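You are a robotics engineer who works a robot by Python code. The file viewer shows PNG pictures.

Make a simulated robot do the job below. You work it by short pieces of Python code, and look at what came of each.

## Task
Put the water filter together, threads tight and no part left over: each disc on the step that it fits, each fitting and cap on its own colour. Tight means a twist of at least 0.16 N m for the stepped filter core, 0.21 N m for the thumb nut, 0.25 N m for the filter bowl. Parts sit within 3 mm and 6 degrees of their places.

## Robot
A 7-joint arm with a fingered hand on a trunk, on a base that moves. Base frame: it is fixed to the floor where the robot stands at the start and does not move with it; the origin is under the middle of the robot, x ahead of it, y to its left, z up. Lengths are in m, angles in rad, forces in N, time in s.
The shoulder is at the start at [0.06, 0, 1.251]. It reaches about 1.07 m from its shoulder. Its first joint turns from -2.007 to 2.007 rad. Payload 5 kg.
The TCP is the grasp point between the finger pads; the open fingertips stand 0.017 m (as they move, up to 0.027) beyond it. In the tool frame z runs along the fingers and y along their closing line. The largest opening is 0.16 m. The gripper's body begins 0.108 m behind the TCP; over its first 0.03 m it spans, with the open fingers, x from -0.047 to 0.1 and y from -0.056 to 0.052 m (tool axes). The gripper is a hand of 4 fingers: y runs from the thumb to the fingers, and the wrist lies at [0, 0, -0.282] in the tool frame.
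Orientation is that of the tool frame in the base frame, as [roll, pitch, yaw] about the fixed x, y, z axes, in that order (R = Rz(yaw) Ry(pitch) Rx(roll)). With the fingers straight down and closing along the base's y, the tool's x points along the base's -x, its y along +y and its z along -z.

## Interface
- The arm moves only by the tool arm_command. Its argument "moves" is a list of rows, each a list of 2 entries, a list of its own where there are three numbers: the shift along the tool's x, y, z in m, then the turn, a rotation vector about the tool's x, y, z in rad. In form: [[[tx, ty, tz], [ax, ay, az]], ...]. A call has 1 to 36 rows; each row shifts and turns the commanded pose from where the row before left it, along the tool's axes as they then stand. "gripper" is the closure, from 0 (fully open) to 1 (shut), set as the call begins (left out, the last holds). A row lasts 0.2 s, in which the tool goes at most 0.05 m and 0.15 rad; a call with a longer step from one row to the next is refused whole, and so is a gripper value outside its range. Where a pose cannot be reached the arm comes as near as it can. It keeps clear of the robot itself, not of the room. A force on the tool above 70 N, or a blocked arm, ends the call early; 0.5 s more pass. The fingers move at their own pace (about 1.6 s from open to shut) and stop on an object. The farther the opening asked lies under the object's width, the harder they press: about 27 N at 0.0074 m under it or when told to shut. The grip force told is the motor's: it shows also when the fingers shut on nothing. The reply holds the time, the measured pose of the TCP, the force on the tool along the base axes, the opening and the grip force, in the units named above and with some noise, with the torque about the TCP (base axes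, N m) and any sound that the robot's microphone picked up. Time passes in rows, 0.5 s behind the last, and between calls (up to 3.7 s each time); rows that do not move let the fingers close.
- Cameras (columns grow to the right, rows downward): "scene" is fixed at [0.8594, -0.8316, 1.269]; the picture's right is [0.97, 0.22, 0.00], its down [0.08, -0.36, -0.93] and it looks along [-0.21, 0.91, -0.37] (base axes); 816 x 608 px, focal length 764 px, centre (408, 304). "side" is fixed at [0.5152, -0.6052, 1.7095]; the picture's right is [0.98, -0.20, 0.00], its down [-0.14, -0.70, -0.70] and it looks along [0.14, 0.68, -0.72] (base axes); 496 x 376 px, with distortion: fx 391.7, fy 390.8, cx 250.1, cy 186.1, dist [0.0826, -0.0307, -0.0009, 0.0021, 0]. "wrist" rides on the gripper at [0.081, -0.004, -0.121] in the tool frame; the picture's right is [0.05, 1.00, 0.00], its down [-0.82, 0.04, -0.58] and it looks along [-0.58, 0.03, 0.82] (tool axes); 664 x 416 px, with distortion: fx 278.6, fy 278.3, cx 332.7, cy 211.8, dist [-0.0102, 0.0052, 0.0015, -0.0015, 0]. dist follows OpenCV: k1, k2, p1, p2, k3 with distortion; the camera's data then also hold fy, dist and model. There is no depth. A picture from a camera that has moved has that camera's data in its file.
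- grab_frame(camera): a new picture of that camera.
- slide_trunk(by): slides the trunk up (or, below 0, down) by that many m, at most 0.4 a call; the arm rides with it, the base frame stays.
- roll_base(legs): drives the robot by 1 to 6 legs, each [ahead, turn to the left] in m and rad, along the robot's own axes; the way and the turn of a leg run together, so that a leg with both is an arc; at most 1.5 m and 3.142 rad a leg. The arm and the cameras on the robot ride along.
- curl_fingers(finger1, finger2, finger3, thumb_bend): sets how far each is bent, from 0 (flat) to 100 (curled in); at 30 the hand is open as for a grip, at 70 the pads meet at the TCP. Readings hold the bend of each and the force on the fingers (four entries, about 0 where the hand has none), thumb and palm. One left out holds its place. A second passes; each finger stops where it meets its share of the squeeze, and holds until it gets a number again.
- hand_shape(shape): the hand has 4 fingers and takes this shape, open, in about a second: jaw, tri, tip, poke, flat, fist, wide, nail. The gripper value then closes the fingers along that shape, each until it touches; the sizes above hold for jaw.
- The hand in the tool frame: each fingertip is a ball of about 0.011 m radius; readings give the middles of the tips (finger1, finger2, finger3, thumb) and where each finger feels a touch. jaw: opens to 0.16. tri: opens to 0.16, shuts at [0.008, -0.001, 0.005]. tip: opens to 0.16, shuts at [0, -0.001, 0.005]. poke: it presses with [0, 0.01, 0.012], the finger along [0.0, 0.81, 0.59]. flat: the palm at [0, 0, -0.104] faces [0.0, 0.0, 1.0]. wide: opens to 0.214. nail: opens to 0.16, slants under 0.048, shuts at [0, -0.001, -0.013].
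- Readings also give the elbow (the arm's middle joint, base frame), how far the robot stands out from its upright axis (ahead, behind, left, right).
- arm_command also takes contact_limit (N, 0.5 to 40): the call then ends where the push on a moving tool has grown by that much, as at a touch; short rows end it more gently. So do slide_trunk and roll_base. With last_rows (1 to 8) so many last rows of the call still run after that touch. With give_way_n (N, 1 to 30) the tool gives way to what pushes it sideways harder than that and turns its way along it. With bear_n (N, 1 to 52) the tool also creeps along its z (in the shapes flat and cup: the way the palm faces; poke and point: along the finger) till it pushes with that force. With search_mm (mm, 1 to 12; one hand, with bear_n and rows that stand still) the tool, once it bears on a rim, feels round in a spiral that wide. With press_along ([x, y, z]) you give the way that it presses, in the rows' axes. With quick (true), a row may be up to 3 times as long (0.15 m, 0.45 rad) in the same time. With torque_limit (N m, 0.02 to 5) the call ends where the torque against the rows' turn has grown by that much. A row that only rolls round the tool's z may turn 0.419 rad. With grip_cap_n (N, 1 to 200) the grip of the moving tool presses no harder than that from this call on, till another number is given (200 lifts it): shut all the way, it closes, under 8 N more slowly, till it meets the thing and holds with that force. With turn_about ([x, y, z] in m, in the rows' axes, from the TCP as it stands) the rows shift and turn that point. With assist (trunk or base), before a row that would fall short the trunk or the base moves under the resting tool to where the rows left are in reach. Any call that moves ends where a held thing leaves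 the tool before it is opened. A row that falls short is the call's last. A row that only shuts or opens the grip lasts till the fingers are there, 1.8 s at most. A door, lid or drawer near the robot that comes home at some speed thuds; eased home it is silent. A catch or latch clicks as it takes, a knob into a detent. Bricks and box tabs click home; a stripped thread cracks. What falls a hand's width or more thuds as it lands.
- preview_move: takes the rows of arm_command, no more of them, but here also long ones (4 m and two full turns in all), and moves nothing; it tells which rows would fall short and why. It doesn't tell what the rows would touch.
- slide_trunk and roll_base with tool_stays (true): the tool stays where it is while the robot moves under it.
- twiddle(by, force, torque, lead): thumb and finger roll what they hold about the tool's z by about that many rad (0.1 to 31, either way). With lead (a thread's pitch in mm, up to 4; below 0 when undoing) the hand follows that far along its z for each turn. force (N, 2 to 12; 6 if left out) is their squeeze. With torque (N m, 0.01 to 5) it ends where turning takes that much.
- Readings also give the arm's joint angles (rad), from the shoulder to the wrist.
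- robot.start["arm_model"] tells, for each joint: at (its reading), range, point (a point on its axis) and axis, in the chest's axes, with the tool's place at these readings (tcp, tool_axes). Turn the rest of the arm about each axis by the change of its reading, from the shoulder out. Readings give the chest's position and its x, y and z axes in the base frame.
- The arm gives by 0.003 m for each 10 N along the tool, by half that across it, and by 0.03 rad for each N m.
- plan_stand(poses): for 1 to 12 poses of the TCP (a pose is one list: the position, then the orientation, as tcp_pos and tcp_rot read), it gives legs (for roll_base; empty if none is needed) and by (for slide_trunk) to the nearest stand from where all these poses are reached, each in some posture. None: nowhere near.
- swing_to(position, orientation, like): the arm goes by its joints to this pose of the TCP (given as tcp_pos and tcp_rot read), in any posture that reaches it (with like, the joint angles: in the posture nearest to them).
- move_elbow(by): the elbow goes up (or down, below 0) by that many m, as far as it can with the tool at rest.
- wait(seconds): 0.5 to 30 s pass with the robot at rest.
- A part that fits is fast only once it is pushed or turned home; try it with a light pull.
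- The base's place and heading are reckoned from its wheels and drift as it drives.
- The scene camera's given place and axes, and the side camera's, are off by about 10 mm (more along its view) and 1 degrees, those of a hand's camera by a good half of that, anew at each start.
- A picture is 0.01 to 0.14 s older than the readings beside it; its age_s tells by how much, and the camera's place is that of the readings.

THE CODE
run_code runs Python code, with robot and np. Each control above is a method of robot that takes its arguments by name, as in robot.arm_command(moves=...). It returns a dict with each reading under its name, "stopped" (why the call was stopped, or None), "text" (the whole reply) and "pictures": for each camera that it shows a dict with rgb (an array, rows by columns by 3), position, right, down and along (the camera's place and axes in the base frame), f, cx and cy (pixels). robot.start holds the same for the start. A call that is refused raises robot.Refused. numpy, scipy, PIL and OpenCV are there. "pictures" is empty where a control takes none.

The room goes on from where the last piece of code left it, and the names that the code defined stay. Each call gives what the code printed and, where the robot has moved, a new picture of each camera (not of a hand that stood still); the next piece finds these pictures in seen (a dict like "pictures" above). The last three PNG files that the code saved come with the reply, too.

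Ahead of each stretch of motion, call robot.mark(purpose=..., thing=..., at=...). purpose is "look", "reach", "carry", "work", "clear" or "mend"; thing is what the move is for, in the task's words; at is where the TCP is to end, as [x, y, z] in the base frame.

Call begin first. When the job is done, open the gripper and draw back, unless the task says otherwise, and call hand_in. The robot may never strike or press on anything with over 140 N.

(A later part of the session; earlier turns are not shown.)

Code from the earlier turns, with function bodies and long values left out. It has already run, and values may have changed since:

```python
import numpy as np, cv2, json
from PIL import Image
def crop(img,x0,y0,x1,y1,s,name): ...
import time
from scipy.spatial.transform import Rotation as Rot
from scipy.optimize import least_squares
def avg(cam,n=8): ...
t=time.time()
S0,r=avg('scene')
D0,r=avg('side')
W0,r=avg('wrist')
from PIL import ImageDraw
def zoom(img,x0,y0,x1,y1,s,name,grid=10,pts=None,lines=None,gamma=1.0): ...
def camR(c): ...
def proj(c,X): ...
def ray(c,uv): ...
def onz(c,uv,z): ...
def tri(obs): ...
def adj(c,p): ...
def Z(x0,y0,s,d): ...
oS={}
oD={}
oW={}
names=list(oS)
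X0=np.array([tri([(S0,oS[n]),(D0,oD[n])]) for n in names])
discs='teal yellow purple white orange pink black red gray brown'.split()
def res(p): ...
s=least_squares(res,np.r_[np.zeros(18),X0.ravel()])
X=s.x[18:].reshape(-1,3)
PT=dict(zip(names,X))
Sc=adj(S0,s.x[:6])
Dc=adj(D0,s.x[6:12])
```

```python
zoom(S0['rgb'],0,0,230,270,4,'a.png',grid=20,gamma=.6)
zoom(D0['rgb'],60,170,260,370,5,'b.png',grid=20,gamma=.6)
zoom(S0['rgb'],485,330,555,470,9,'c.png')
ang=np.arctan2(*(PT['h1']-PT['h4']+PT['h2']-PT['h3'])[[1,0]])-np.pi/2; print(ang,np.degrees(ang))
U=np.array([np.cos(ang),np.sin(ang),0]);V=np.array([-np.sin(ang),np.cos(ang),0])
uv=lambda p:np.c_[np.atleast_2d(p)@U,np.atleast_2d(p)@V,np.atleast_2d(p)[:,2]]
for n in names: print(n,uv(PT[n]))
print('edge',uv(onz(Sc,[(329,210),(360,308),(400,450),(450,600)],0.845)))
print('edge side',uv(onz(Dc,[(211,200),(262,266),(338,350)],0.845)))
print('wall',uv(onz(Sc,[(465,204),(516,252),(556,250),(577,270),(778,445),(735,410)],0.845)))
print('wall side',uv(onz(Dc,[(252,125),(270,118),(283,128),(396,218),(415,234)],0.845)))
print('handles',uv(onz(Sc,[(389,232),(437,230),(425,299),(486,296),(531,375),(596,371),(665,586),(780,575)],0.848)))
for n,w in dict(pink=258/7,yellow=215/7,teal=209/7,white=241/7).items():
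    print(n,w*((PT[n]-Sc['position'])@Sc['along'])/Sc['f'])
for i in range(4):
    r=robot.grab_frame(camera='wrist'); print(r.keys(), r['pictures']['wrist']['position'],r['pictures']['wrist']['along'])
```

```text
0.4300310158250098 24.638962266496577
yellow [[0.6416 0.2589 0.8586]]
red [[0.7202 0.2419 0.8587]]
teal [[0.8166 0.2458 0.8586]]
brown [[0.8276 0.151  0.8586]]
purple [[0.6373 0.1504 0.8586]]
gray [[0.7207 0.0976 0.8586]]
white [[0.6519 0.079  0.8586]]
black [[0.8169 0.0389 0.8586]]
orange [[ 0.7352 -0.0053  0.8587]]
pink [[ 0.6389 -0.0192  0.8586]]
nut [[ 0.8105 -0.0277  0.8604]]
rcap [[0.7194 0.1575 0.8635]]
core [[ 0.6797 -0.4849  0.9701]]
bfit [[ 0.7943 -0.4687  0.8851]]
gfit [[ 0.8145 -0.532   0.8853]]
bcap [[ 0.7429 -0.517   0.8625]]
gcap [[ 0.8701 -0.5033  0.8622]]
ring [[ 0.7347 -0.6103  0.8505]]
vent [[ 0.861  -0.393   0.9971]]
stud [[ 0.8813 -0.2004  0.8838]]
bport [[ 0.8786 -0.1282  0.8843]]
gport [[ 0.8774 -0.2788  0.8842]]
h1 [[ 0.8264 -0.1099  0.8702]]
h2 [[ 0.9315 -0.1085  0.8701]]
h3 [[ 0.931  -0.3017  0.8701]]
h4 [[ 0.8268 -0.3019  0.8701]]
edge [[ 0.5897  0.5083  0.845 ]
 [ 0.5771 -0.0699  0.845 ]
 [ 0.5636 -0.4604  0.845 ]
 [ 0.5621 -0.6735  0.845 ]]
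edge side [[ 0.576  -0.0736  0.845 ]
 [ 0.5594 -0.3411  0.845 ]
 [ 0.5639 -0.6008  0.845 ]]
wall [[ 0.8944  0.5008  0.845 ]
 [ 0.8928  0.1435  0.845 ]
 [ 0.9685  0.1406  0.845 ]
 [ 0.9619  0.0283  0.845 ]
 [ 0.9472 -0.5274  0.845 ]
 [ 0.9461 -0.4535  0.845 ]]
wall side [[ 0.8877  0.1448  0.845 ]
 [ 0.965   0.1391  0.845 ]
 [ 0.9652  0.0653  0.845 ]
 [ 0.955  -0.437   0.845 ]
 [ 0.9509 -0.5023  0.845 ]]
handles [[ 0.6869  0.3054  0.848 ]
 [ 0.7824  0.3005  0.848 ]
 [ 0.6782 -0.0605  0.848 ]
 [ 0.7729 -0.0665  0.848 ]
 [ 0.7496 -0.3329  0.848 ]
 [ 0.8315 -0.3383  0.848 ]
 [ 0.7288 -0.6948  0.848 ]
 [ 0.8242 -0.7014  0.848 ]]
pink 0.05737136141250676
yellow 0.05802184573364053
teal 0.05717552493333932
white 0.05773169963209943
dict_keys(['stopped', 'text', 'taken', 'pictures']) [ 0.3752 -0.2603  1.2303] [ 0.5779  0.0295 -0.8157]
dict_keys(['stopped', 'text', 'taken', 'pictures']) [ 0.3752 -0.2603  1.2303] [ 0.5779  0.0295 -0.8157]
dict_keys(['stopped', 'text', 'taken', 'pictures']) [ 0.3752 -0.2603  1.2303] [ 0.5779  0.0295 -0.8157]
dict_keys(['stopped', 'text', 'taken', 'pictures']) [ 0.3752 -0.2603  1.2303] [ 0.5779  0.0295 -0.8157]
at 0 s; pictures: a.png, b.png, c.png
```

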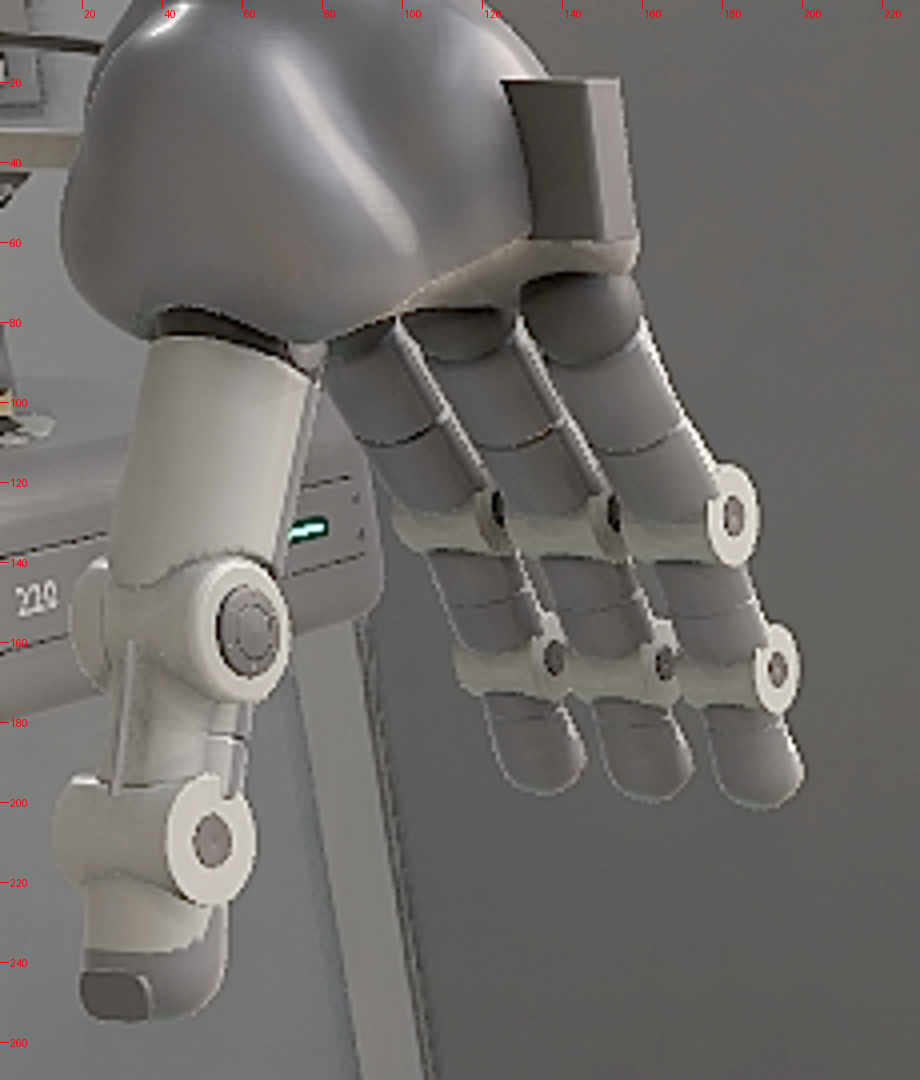

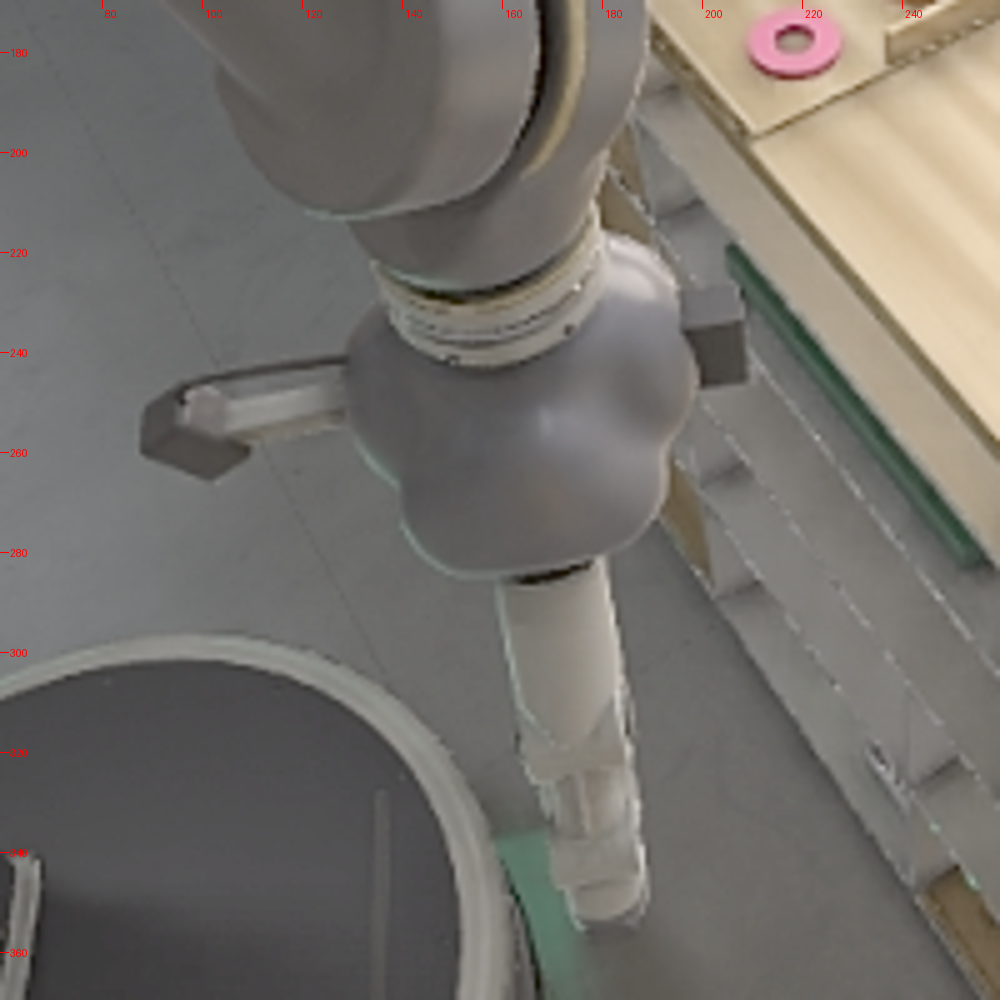

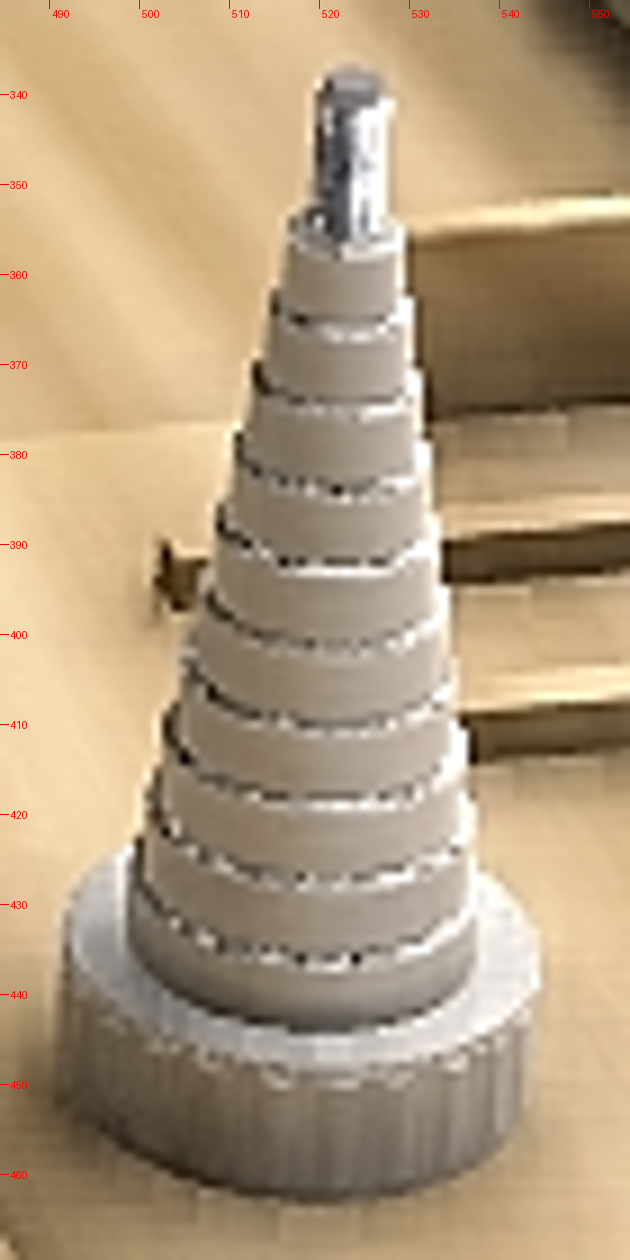

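```python
def arc(p,a,t):
    x,y,h=p
    if abs(t)<1e-9: return (x+a*np.cos(h),y+a*np.sin(h),h)
    return (x+a/t*(np.sin(h+t)-np.sin(h)),y-a/t*(np.cos(h+t)-np.cos(h)),h+t)
goal=0.185*U-0.15*V; H=0.36
f=lambda q:np.array(arc(arc((0,0,0),q[0],q[1]),q[0],H-q[1])[:2])-goal[:2]
q=least_squares(f,[.12,-.5]).x; legs=[[float(q[0]),float(q[1])],[float(q[0]),float(H-q[1])]]; print(goal,legs)
LOG=[];WP=[]
def note(r,show=True):
    global last
    last=r; LOG.append({k:v for k,v in r.items() if k!='pictures'})
    if show: print(r['text'])
    return r
tcp_end=goal+Rot.from_euler('z',H).apply([0.4566,-0.2551,1.1085])
robot.mark(purpose='reach',thing='sealing ring of the water filter',at=[float(v) for v in tcp_end])
r=note(robot.roll_base(legs=legs))
print(r['pictures'].keys())
```

```text
[ 0.2307 -0.0592  0.    ] [[0.12349871873329804, -0.6801752217491869], [0.12349871873329804, 1.0401752217491869]]
clock: 5.0
tcp_pos: [0.7474, -0.1366, 1.1092]
tcp_rot: [-3.141, 0.001, -2.775]
contact_force: [-1.3, 0.0, 0.1]
moment: [0.01, -0.02, 0.0]
opening: 0.16
grasp_force: 0.1
shape: jaw
bend: [30.0, 30.0, 30.0, 30.0]
finger forces: [0.0, 0.0, 0.0, 0.0, 0.0, 0.0]
fingertips: [[0.0301, 0.0904, 0.0054], [-0.0001, 0.0903, 0.0058], [-0.03, 0.0901, 0.0053], [0.0, -0.0917, 0.004]]
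joint angles: [0.304, 0.29, -0.307, 1.988, -0.162, 1.028, -2.517]
elbow: [0.433, -0.0439, 1.6129]
trunk travel left (down, up): [-0.86, 0.13]
robot x, y, heading: [0.2276, -0.0582, 0.369]
stands out: [0.523, 0.302, 0.345, 0.364]
chest position: [0.2299, -0.0585, 1.2504]
chest axes: [[0.9343, 0.3565, 0.0], [-0.3565, 0.9343, 0.0], [0.0, 0.0, 1.0]]
dict_keys([])
at 5 s; pictures: scene, wrist, side
```

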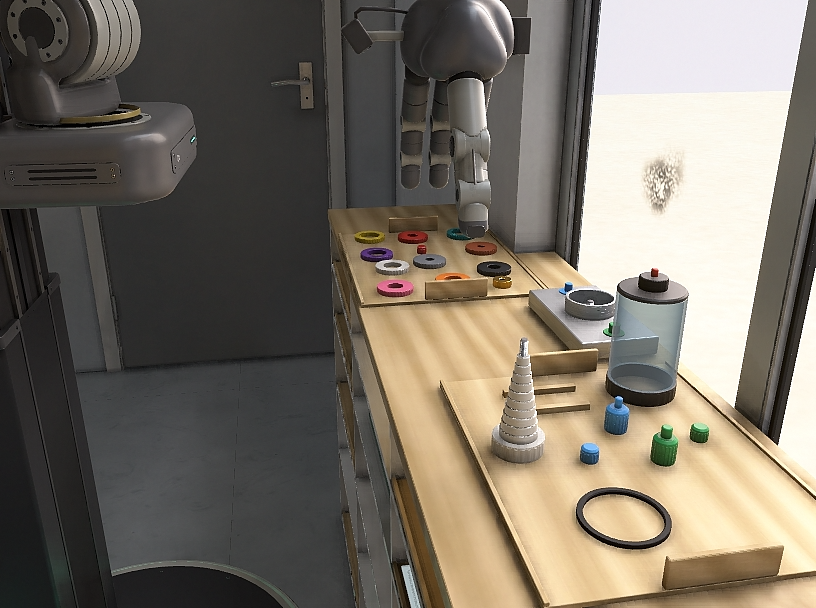

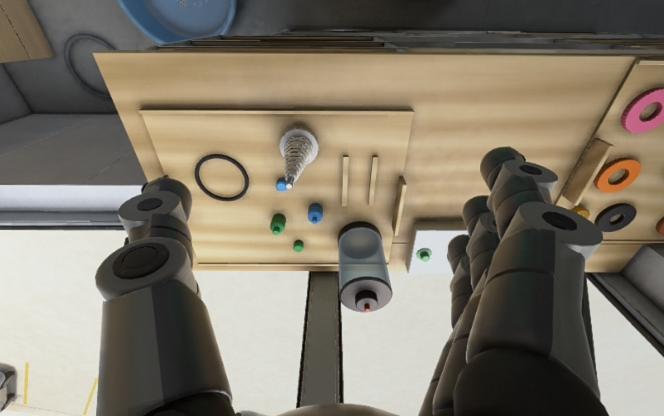

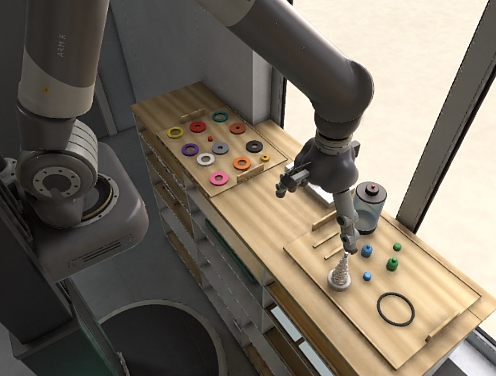

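```python
print(seen['wrist']['position'],seen['wrist']['along'],seen['wrist']['right'])
for i in range(3):
    r=robot.grab_frame(camera='wrist'); p=r['pictures']['wrist']; print(p['position'],p['along'],p['right'],p['age_s'])
W1,_=avg('wrist',5); S1,_=avg('scene',4); D1,_=avg('side',4)
zoom(W1['rgb'],180,110,460,330,5,'a.png',pts=proj(W1,np.array(list(PT.values()))))
zoom(W1['rgb'],550,70,664,250,6,'b.png',pts=proj(W1,np.array(list(PT.values()))))
def pose(r): return np.array(r['tcp_pos']),Rot.from_euler('xyz',r['tcp_rot']).as_matrix()
p,R=pose(last); ft=p+np.array(last['fingertips'])@R.T
zoom(S1['rgb'],330,0,550,250,5,'c.png',pts=proj(Sc,ft),gamma=.6)
print(R.T@(W1['position']-p), camR(W1)@R)
p,R=pose(robot.start);print(R.T@(W0['position']-p), camR(W0)@R)
```

```text
[ 0.6736 -0.1681  1.2286] [ 0.5275  0.235  -0.8164] [-0.4051  0.9143  0.0015]
[ 0.6736 -0.1681  1.2286] [ 0.5275  0.235  -0.8164] [-0.4051  0.9143  0.0015] 0.054
[ 0.6736 -0.1681  1.2286] [ 0.5275  0.235  -0.8164] [-0.4051  0.9143  0.0015] 0.054
[ 0.6736 -0.1681  1.2286] [ 0.5275  0.235  -0.8164] [-0.4051  0.9143  0.0015] 0.054
[ 0.0801 -0.003  -0.1195] [[ 0.0504  0.9987 -0.0021]
 [-0.816   0.0399 -0.5767]
 [-0.5759  0.0308  0.817 ]]
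[ 0.0815 -0.0051 -0.1217] [[ 0.0511  0.9987  0.0011]
 [-0.814   0.0423 -0.5794]
 [-0.5786  0.0287  0.8151]]
at 5 s; pictures: a.png, b.png, c.png
```

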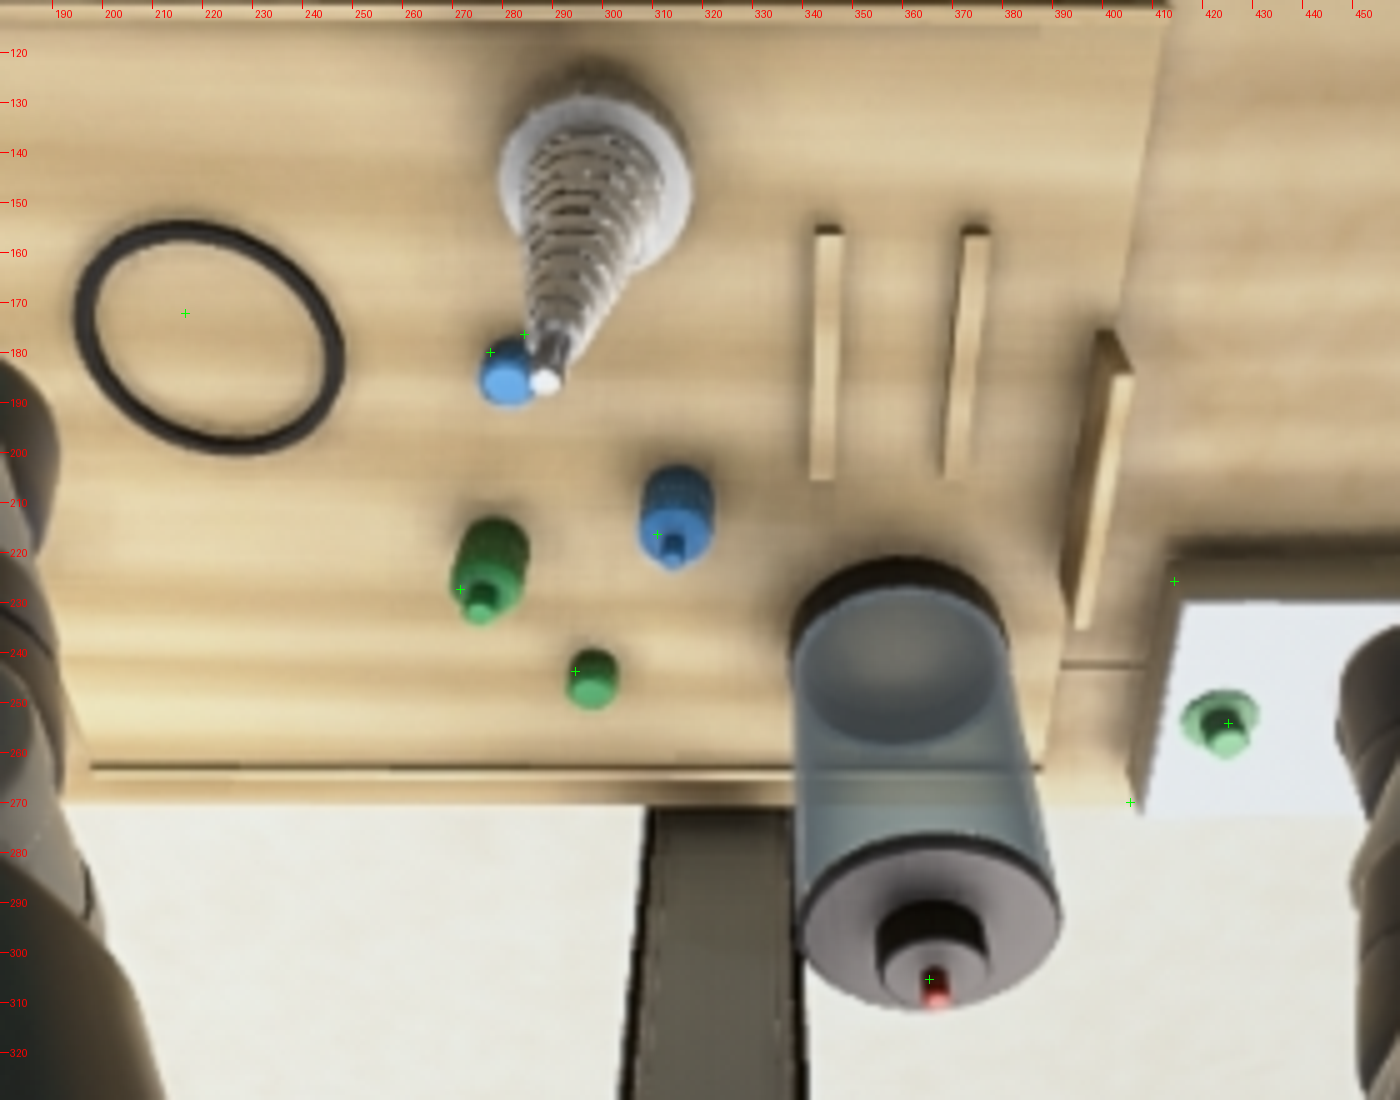

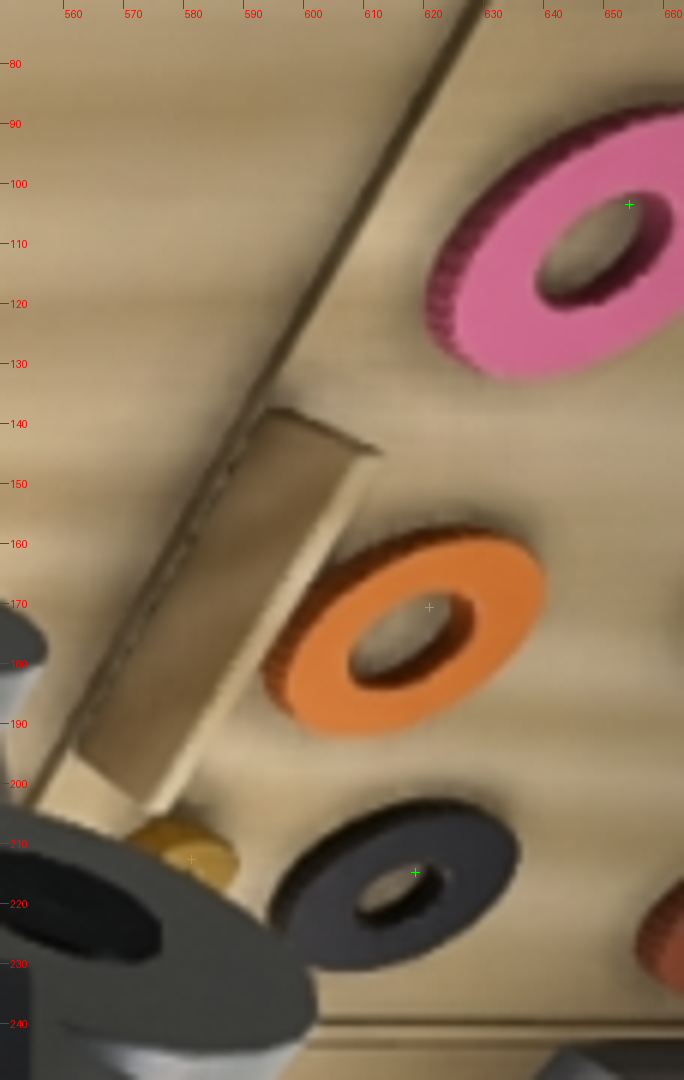

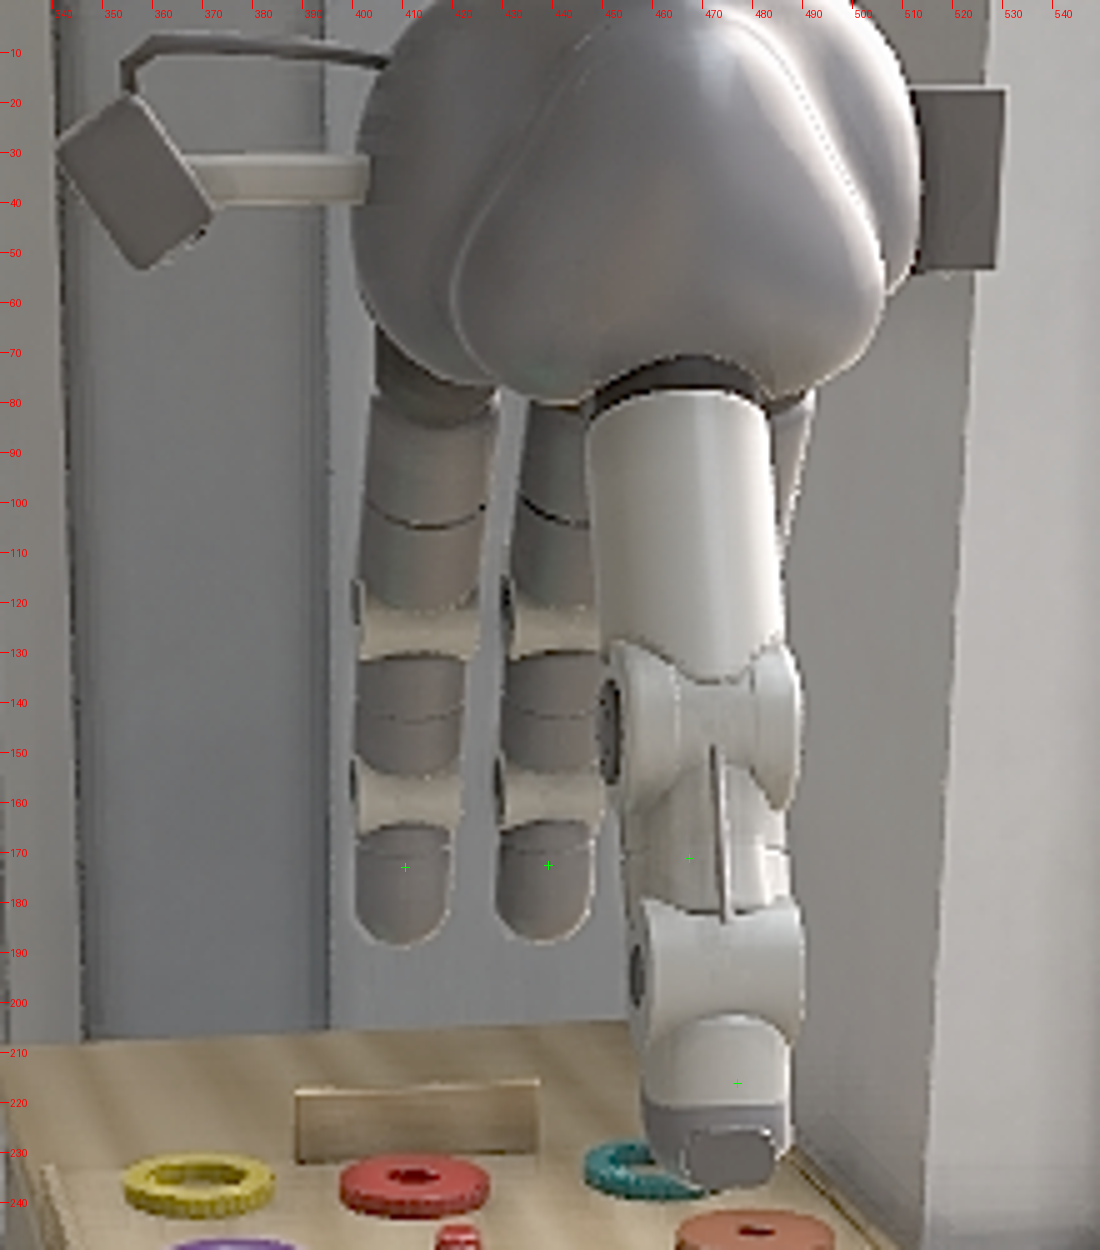

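```python
oW1=Z(180,110,5,dict(core=(545,381),bcap=(505,384),bfit=(673,557),gfit=(479,611),gcap=(592,690),vent=(936,1001),gport=(1229,741),h4=(1184,602),h3=(1143,814)))
oW1.update(Z(550,70,6,dict(pink=(604,251),orange=(412,640),black=(400,896))))
# ring centre via homography of its outline
ringpts=list(Z(180,110,5,dict(a=(84,320),b=(185,230),c=(335,352),d=(235,446))).values())
def planar(c,g):
    Rz=Rot.from_euler('z',g[2]).as_matrix(); q=dict(c); o=np.array([.23,-.06,0]); q['position']=Rz@(c['position']-o)+o+np.r_[g[:2],0]
    q['right'],q['down'],q['along']=camR(c)@Rz.T; return q
def mount(c,m):  # m in camera axes
    R=camR(c); return adj(c,np.r_[R.T@m[:3],R.T@m[3:]])
p1,R1=pose(last); ft=p1+np.array([[.03,.0904,.006],[0,.0904,.006]])@R1.T
ftuv=np.array(list(Z(330,0,5,dict(a=(402,897),b=(543,895))).values()))
def res(p):
    g=p[18:21]; cs=[planar(adj(S0,p[0:6]),g),planar(adj(D0,p[6:12]),g),planar(mount(W0,p[12:18]),g),mount(W1,p[12:18])]; X=p[21:].reshape(-1,3); r=[]
    for c,o in zip(cs,(oS,oD,oW,oW1)):
        idx=[i for i,n in enumerate(names) if n in o]
        r+=list(((proj(c,X[idx])-np.array([o[names[i]] for i in idx]))/0.4).ravel())
    for i,(a,b) in enumerate(((.007,.012),(.007,.012),(.004,.007))):
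        r+=list(p[6*i:6*i+3]/a)+list(p[6*i+3:6*i+6]/b)
    r+=list(g/np.array([.005,.005,.015]))
    r+=list(((proj(cs[0],ft)-ftuv)/1.2).ravel())
    z=np.array([X[names.index(n),2] for n in discs]); r+=list((z-z.mean())/.0003)
    z=np.array([X[names.index(n),2] for n in('h1','h2','h3','h4')]); r+=list((z-z.mean())/.0003)
    return np.array(r)
s=least_squares(res,np.r_[np.zeros(21),X.ravel()]); print(s.cost,s.x[:18].reshape(3,6),s.x[18:21])
g=s.x[18:21];MNT=s.x[12:18]
Sc=planar(adj(S0,s.x[:6]),g);Dc=planar(adj(D0,s.x[6:12]),g)
PT=dict(zip(names,s.x[21:].reshape(-1,3)))
ang=np.arctan2(*(PT['h1']-PT['h4']+PT['h2']-PT['h3'])[[1,0]])-np.pi/2; print(ang,np.degrees(ang))
U=np.array([np.cos(ang),np.sin(ang),0]);V=np.array([-np.sin(ang),np.cos(ang),0])
for n in names: print(n,PT[n],uv(PT[n]))
sm=tri([(Sc,(662,180)),(Dc,(347,114))]); print('smudge',sm,uv(sm),proj(Sc,sm),proj(Dc,sm))
print('wall side',uv(onz(Dc,[(252,125),(270,118),(283,128),(396,218),(415,234)],0.845)))
print('post',uv(tri([(Sc,(777,255)),(Dc,(440,110))])))
```

```text
25.287930413562773 [[ 0.0041  0.0039  0.0085 -0.0064  0.0021  0.0093]
 [-0.0024  0.0016 -0.0012  0.0005  0.0078 -0.0017]
 [ 0.0033 -0.003  -0.0111  0.003  -0.0026  0.0011]] [ 0.0047  0.0025 -0.0007]
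0.4313115659995592 24.712332386953
yellow [0.4725 0.5133 0.8601] [[0.6439 0.2687 0.8601]]
red [0.5515 0.5304 0.8602] [[0.7228 0.2512 0.8602]]
teal [0.638  0.5737 0.8601] [[0.8194 0.2545 0.8601]]
brown [0.6878 0.4918 0.8602] [[0.8304 0.1592 0.8602]]
purple [0.5143 0.4124 0.8601] [[0.6396 0.1596 0.8601]]
gray [0.6126 0.3988 0.8602] [[0.7232 0.1062 0.8602]]
white [0.5576 0.3533 0.8602] [[0.6542 0.0878 0.8602]]
black [0.7253 0.385  0.8601] [[0.8198 0.0465 0.8601]]
orange [0.6692 0.3107 0.8603] [[0.7378 0.0025 0.8603]]
pink [0.587  0.2579 0.8602] [[ 0.6411 -0.0111  0.8602]]
nut [0.7472 0.3216 0.8622] [[ 0.8133 -0.0202  0.8622]]
rcap [0.5863 0.4532 0.8649] [[0.7221 0.1666 0.8649]]
core [ 0.8202 -0.1515  0.9741] [[ 0.6817 -0.4805  0.9741]]
bfit [ 0.917  -0.0886  0.8881] [[ 0.796  -0.4639  0.8881]]
gfit [ 0.962  -0.1378  0.8884] [[ 0.8163 -0.5274  0.8884]]
bcap [ 0.8906 -0.155   0.8664] [[ 0.7442 -0.5131  0.8664]]
gcap [ 1.0007 -0.0881  0.8649] [[ 0.8722 -0.4984  0.8649]]
ring [ 0.922  -0.243   0.8542] [[ 0.736  -0.6062  0.8542]]
vent [0.9466 0.0075 1.0008] [[ 0.863  -0.389   1.0008]]
stud [0.8842 0.1931 0.8858] [[ 0.884  -0.1942  0.8858]]
bport [0.8515 0.2582 0.8861] [[ 0.8814 -0.1215  0.8861]]
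gport [0.9134 0.118  0.8872] [[ 0.8791 -0.2747  0.8872]]
h1 [0.7961 0.254  0.8715] [[ 0.8294 -0.1021  0.8715]]
h2 [0.8914 0.2989 0.8714] [[ 0.9347 -0.1011  0.8714]]
h3 [0.9717 0.1232 0.8713] [[ 0.9342 -0.2943  0.8713]]
h4 [0.877  0.0793 0.8714] [[ 0.8299 -0.2946  0.8714]]
smudge [0.9638 0.245  1.0473] [[ 0.9779 -0.1804  1.0473]] [[661.4408 180.36  ]] [[347.2532 113.8071]]
wall side [[ 0.8917  0.155   0.845 ]
 [ 0.9693  0.1491  0.845 ]
 [ 0.9695  0.0747  0.845 ]
 [ 0.9591 -0.4309  0.845 ]
 [ 0.955  -0.4965  0.845 ]]
post [[ 1.1053 -0.3323  1.0298]]
at 5 s; pictures: none, as the robot has not moved
```

```python
ANG=ang
def Rpsi(deg): return Rot.from_euler('z',ANG+np.radians(deg)).as_matrix()@np.diag([-1.,1,-1])
def psi(R): return (np.degrees(np.arctan2(R[1,1],R[0,1])-np.pi/2-ANG)+180)%360-180
def W(u,v,z): return u*U+v*V+np.array([0,0,z])
def rows_from(p0,R0,ps,Rs):
    rows=[];p=p0;R=R0
    for q,Q in zip(ps,Rs):
        rows.append([[float(x) for x in R.T@(q-p)],[float(x) for x in Rot.from_matrix(R.T@Q).as_rotvec()]]); p=q;R=Q
    return rows
def plan(p0,R0,wps,R1=None,vmax=.042,wmax=.13,rad=.05,rot=(0.,1.),acc=.016,nmin=1):
    pts=[np.array(p0,float)]+[np.array(w,float) for w in wps]
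    curve=[pts[0]]
    for i in range(1,len(pts)-1):
        a,b,c=pts[i-1],pts[i],pts[i+1]; la=np.linalg.norm(a-b);lc=np.linalg.norm(c-b)
        ra=min(rad,la*(.5 if i>1 else .7));rc=min(rad,lc*(.5 if i<len(pts)-2 else .7))
        A=b+(a-b)/max(la,1e-9)*ra;C=b+(c-b)/max(lc,1e-9)*rc
        for t in np.linspace(0,1,12): curve.append((1-t)**2*A+2*t*(1-t)*b+t*t*C)
    curve.append(pts[-1]); curve=np.array(curve)
    sl=np.r_[0,np.cumsum(np.linalg.norm(np.diff(curve,axis=0),axis=1)+1e-12)];L=sl[-1]
    R1=R0 if R1 is None else R1
    rv=Rot.from_matrix(R0.T@R1).as_rotvec()
    for n in range(nmin,80):
        w=np.minimum(np.minimum(np.arange(1,n+1),np.arange(n,0,-1))*acc,vmax)
        if w.sum()<L: continue
        f=np.cumsum(w)/w.sum(); g=np.clip((f-rot[0])/(rot[1]-rot[0]),0,1)
        if np.max(np.diff(np.r_[0,g]))*np.linalg.norm(rv)<=wmax: break
    ps=np.c_[[np.interp(f*L,sl,curve[:,k]) for k in range(3)]].T
    Rs=[R0@Rot.from_rotvec(rv*t).as_matrix() for t in g]
    return ps,Rs
CT=np.array([0.081,-0.004,-0.121])
p,R=pose(last); CMD=[p.copy(),R.copy()]
CAMLOG=[]
def brief(r):
    p,R=pose(r)
    print('t',r['clock'],'stop:',r['stopped'],'| tcp',p,'uv',uv(p)[0,:2],'psi %.1f'%psi(R),'tilt',R[:2,2],'| d_cmd mm',(p-CMD[0])*1e3)
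    print('   F',r['contact_force'],'M',r['moment'],'open',r['opening'],'grip',r['grasp_force'],'ff',r['finger forces'],'j7',r['joint angles'][6])
    print('   tips',r['fingertips'],{k:v for k,v in r.items() if k not in robot.start and k!='pictures'})
def send(rows,**kw):
    r=note(robot.arm_command(moves=rows,**kw),False)
    for t,a in rows:
        CMD[0]=CMD[0]+CMD[1]@np.array(t); CMD[1]=CMD[1]@Rot.from_rotvec(a).as_matrix()
    brief(r)
    if r['stopped'] or 'bear_n' in kw or 'give_way_n' in kw:
        CMD[0],CMD[1]=pose(r)
    return r
def go(wps,ps_=None,R1=None,vmax=.042,rad=.05,rot=(0.,1.),acc=.016,nmin=1,hold=0,dry=False,**kw):
    if ps_ is not None: R1=Rpsi(ps_)
    ps,Rs=plan(CMD[0],CMD[1],wps,R1,vmax=vmax,rad=rad,rot=rot,acc=acc,nmin=nmin)
    rows=rows_from(CMD[0],CMD[1],ps,Rs)+[[[0,0,0],[0,0,0]]]*hold
    if dry: print(len(rows),robot.preview_move(moves=rows)['text']); return
    return send(rows,**kw)
def mark(purpose,thing,at): robot.mark(purpose=purpose,thing=thing,at=[round(float(v),4) for v in at])
VIEWS={}
def snap(name,n=3):
    w,_=avg('wrist',n); w['tcp']=pose(last); w['cmd']=(CMD[0].copy(),CMD[1].copy()); w['read']=LOG[-1]; VIEWS[name]=w; return w
VIEWS['W1']=W1; W1['tcp']=pose(last); W1['cmd']=(CMD[0].copy(),CMD[1].copy()); W1['read']=LOG[-1]
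tgt=np.r_[PT['ring'][:2],0.94]
wps=[np.r_[PT['ring'][:2],1.06],tgt]
go(wps,-45,rad=.09,rot=(0,.8),dry=True)
mark('reach','sealing ring',np.r_[tgt[:2],.875])
r=go(wps,-45,rad=.09,rot=(0,.8),gripper=0.34)
print(r['text'])
w=snap('ring_h'); print(w['position'],r['pictures']['wrist']['position'])
```

```text
9 every row is in reach
fingertips at the last pose, as now bent (base frame): [[0.925, -0.147, 0.933], [0.953, -0.158, 0.933], [0.981, -0.168, 0.933], [0.889, -0.328, 0.935]]
t 7.8 stop: None | tcp [ 0.9207 -0.2417  0.9387] uv [ 0.7353 -0.6045] psi -45.2 tilt [-0.004   0.0008] | d_cmd mm [-1.3259  1.3016 -1.3   ]
   F [0.7, -0.5, 0.6] M [-0.02, 0.0, 0.03] open 0.1035 grip 0.1 ff [0.0, 0.1, 0.1, 0.0, 0.1, 0.0] j7 -2.044
   tips [[0.0299, 0.0625, 0.0073], [-0.0004, 0.0631, 0.0072], [-0.0294, 0.0632, 0.0071], [-0.0002, -0.0667, 0.0045]] {"joints allow a turn about the tool's z of": [5.934, -1.396]}
clock: 7.8
tcp_pos: [0.9207, -0.2417, 0.9387]
tcp_rot: [-3.141, -0.004, 2.784]
contact_force: [0.7, -0.5, 0.6]
moment: [-0.02, 0.0, 0.03]
opening: 0.1035
grasp_force: 0.1
shape: jaw
bend: [44.0, 44.0, 44.0, 45.0]
finger forces: [0.0, 0.1, 0.1, 0.0, 0.1, 0.0]
fingertips: [[0.0299, 0.0625, 0.0073], [-0.0004, 0.0631, 0.0072], [-0.0294, 0.0632, 0.0071], [-0.0002, -0.0667, 0.0045]]
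joint angles: [0.454, 0.995, -0.367, 1.297, 0.096, 1.079, -2.044]
elbow: [0.6281, -0.0839, 1.4349]
joints allow a turn about the tool's z of: [5.934, -1.396]
trunk travel left (down, up): [-0.86, 0.13]
robot x, y, heading: [0.2276, -0.0582, 0.367]
stands out: [0.674, 0.302, 0.345, 0.499]
chest position: [0.2299, -0.0586, 1.2506]
chest axes: [[0.9346, 0.3557, -0.0001], [-0.3557, 0.9346, 0.0], [0.0001, 0.0, 1.0]]
Traceback (most recent call last):
  File "code9", line 64, in <module>
    w=snap('ring_h'); print(w['position'],r['pictures']['wrist']['position'])
                                          ~~~~~~~~~~~~~^^^^^^^^^
KeyError: 'wrist'
at 8 s; pictures: scene, wrist, side
```

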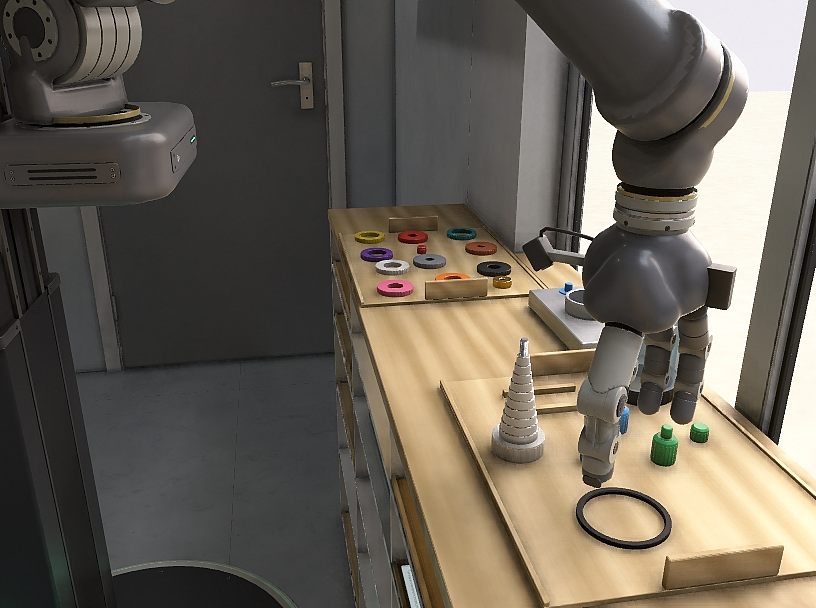

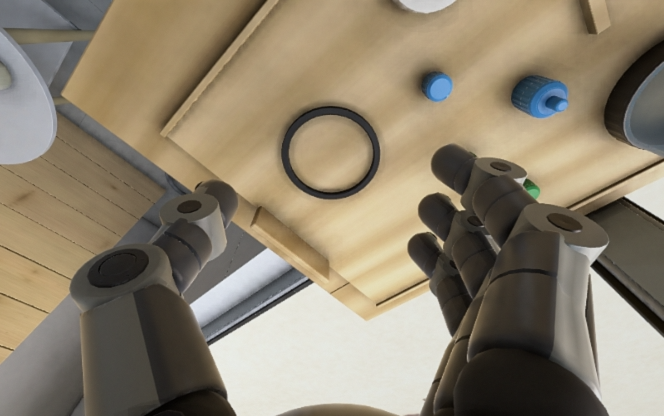

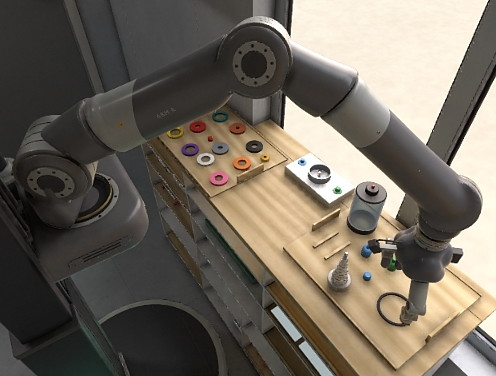

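```python
w=VIEWS['ring_h']; c=mount(w,MNT)
def circ(xy,r,z,a0=0,a1=360,n=60):
    t=np.radians(np.linspace(a0,a1,n)); return np.c_[xy[0]+r*np.cos(t),xy[1]+r*np.sin(t),np.full(n,z)]
def ball(c,X,r):
    d=X-c['position'];L=np.linalg.norm(d);d=d/L;a=np.cross(d,[0,0,1.]);a/=np.linalg.norm(a);b=np.cross(d,a);t=np.linspace(0,2*np.pi,40)[:,None]
    k=r*r/L; rr=r*np.sqrt(1-r*r/L/L)
    return proj(c,X-d*k+rr*(np.cos(t)*a+np.sin(t)*b))
p,R=w['tcp']; ft=p+np.array(w['read']['fingertips'])@R.T
L=[proj(c,circ(PT['ring'],r_,.856)) for r_ in(.036,.042)]+[ball(c,f,.011) for f in ft]
zoom(w['rgb'],180,50,590,300,3,'a.png',grid=20,lines=L,pts=proj(c,np.array(list(PT.values()))),gamma=.7)
zoom(w['rgb'],270,95,390,210,9,'b.png',gamma=.6)
zoom(S0['rgb'],570,480,680,555,10,'c.png',gamma=.6)
print(R.T@(w['position']-p), camR(w)@R)
```

```text
[ 0.081  -0.0054 -0.1219] [[ 0.0535  0.9986  0.0012]
 [-0.8153  0.0444 -0.5774]
 [-0.5766  0.03    0.8165]]
at 8 s; pictures: a.png, b.png, c.png
```

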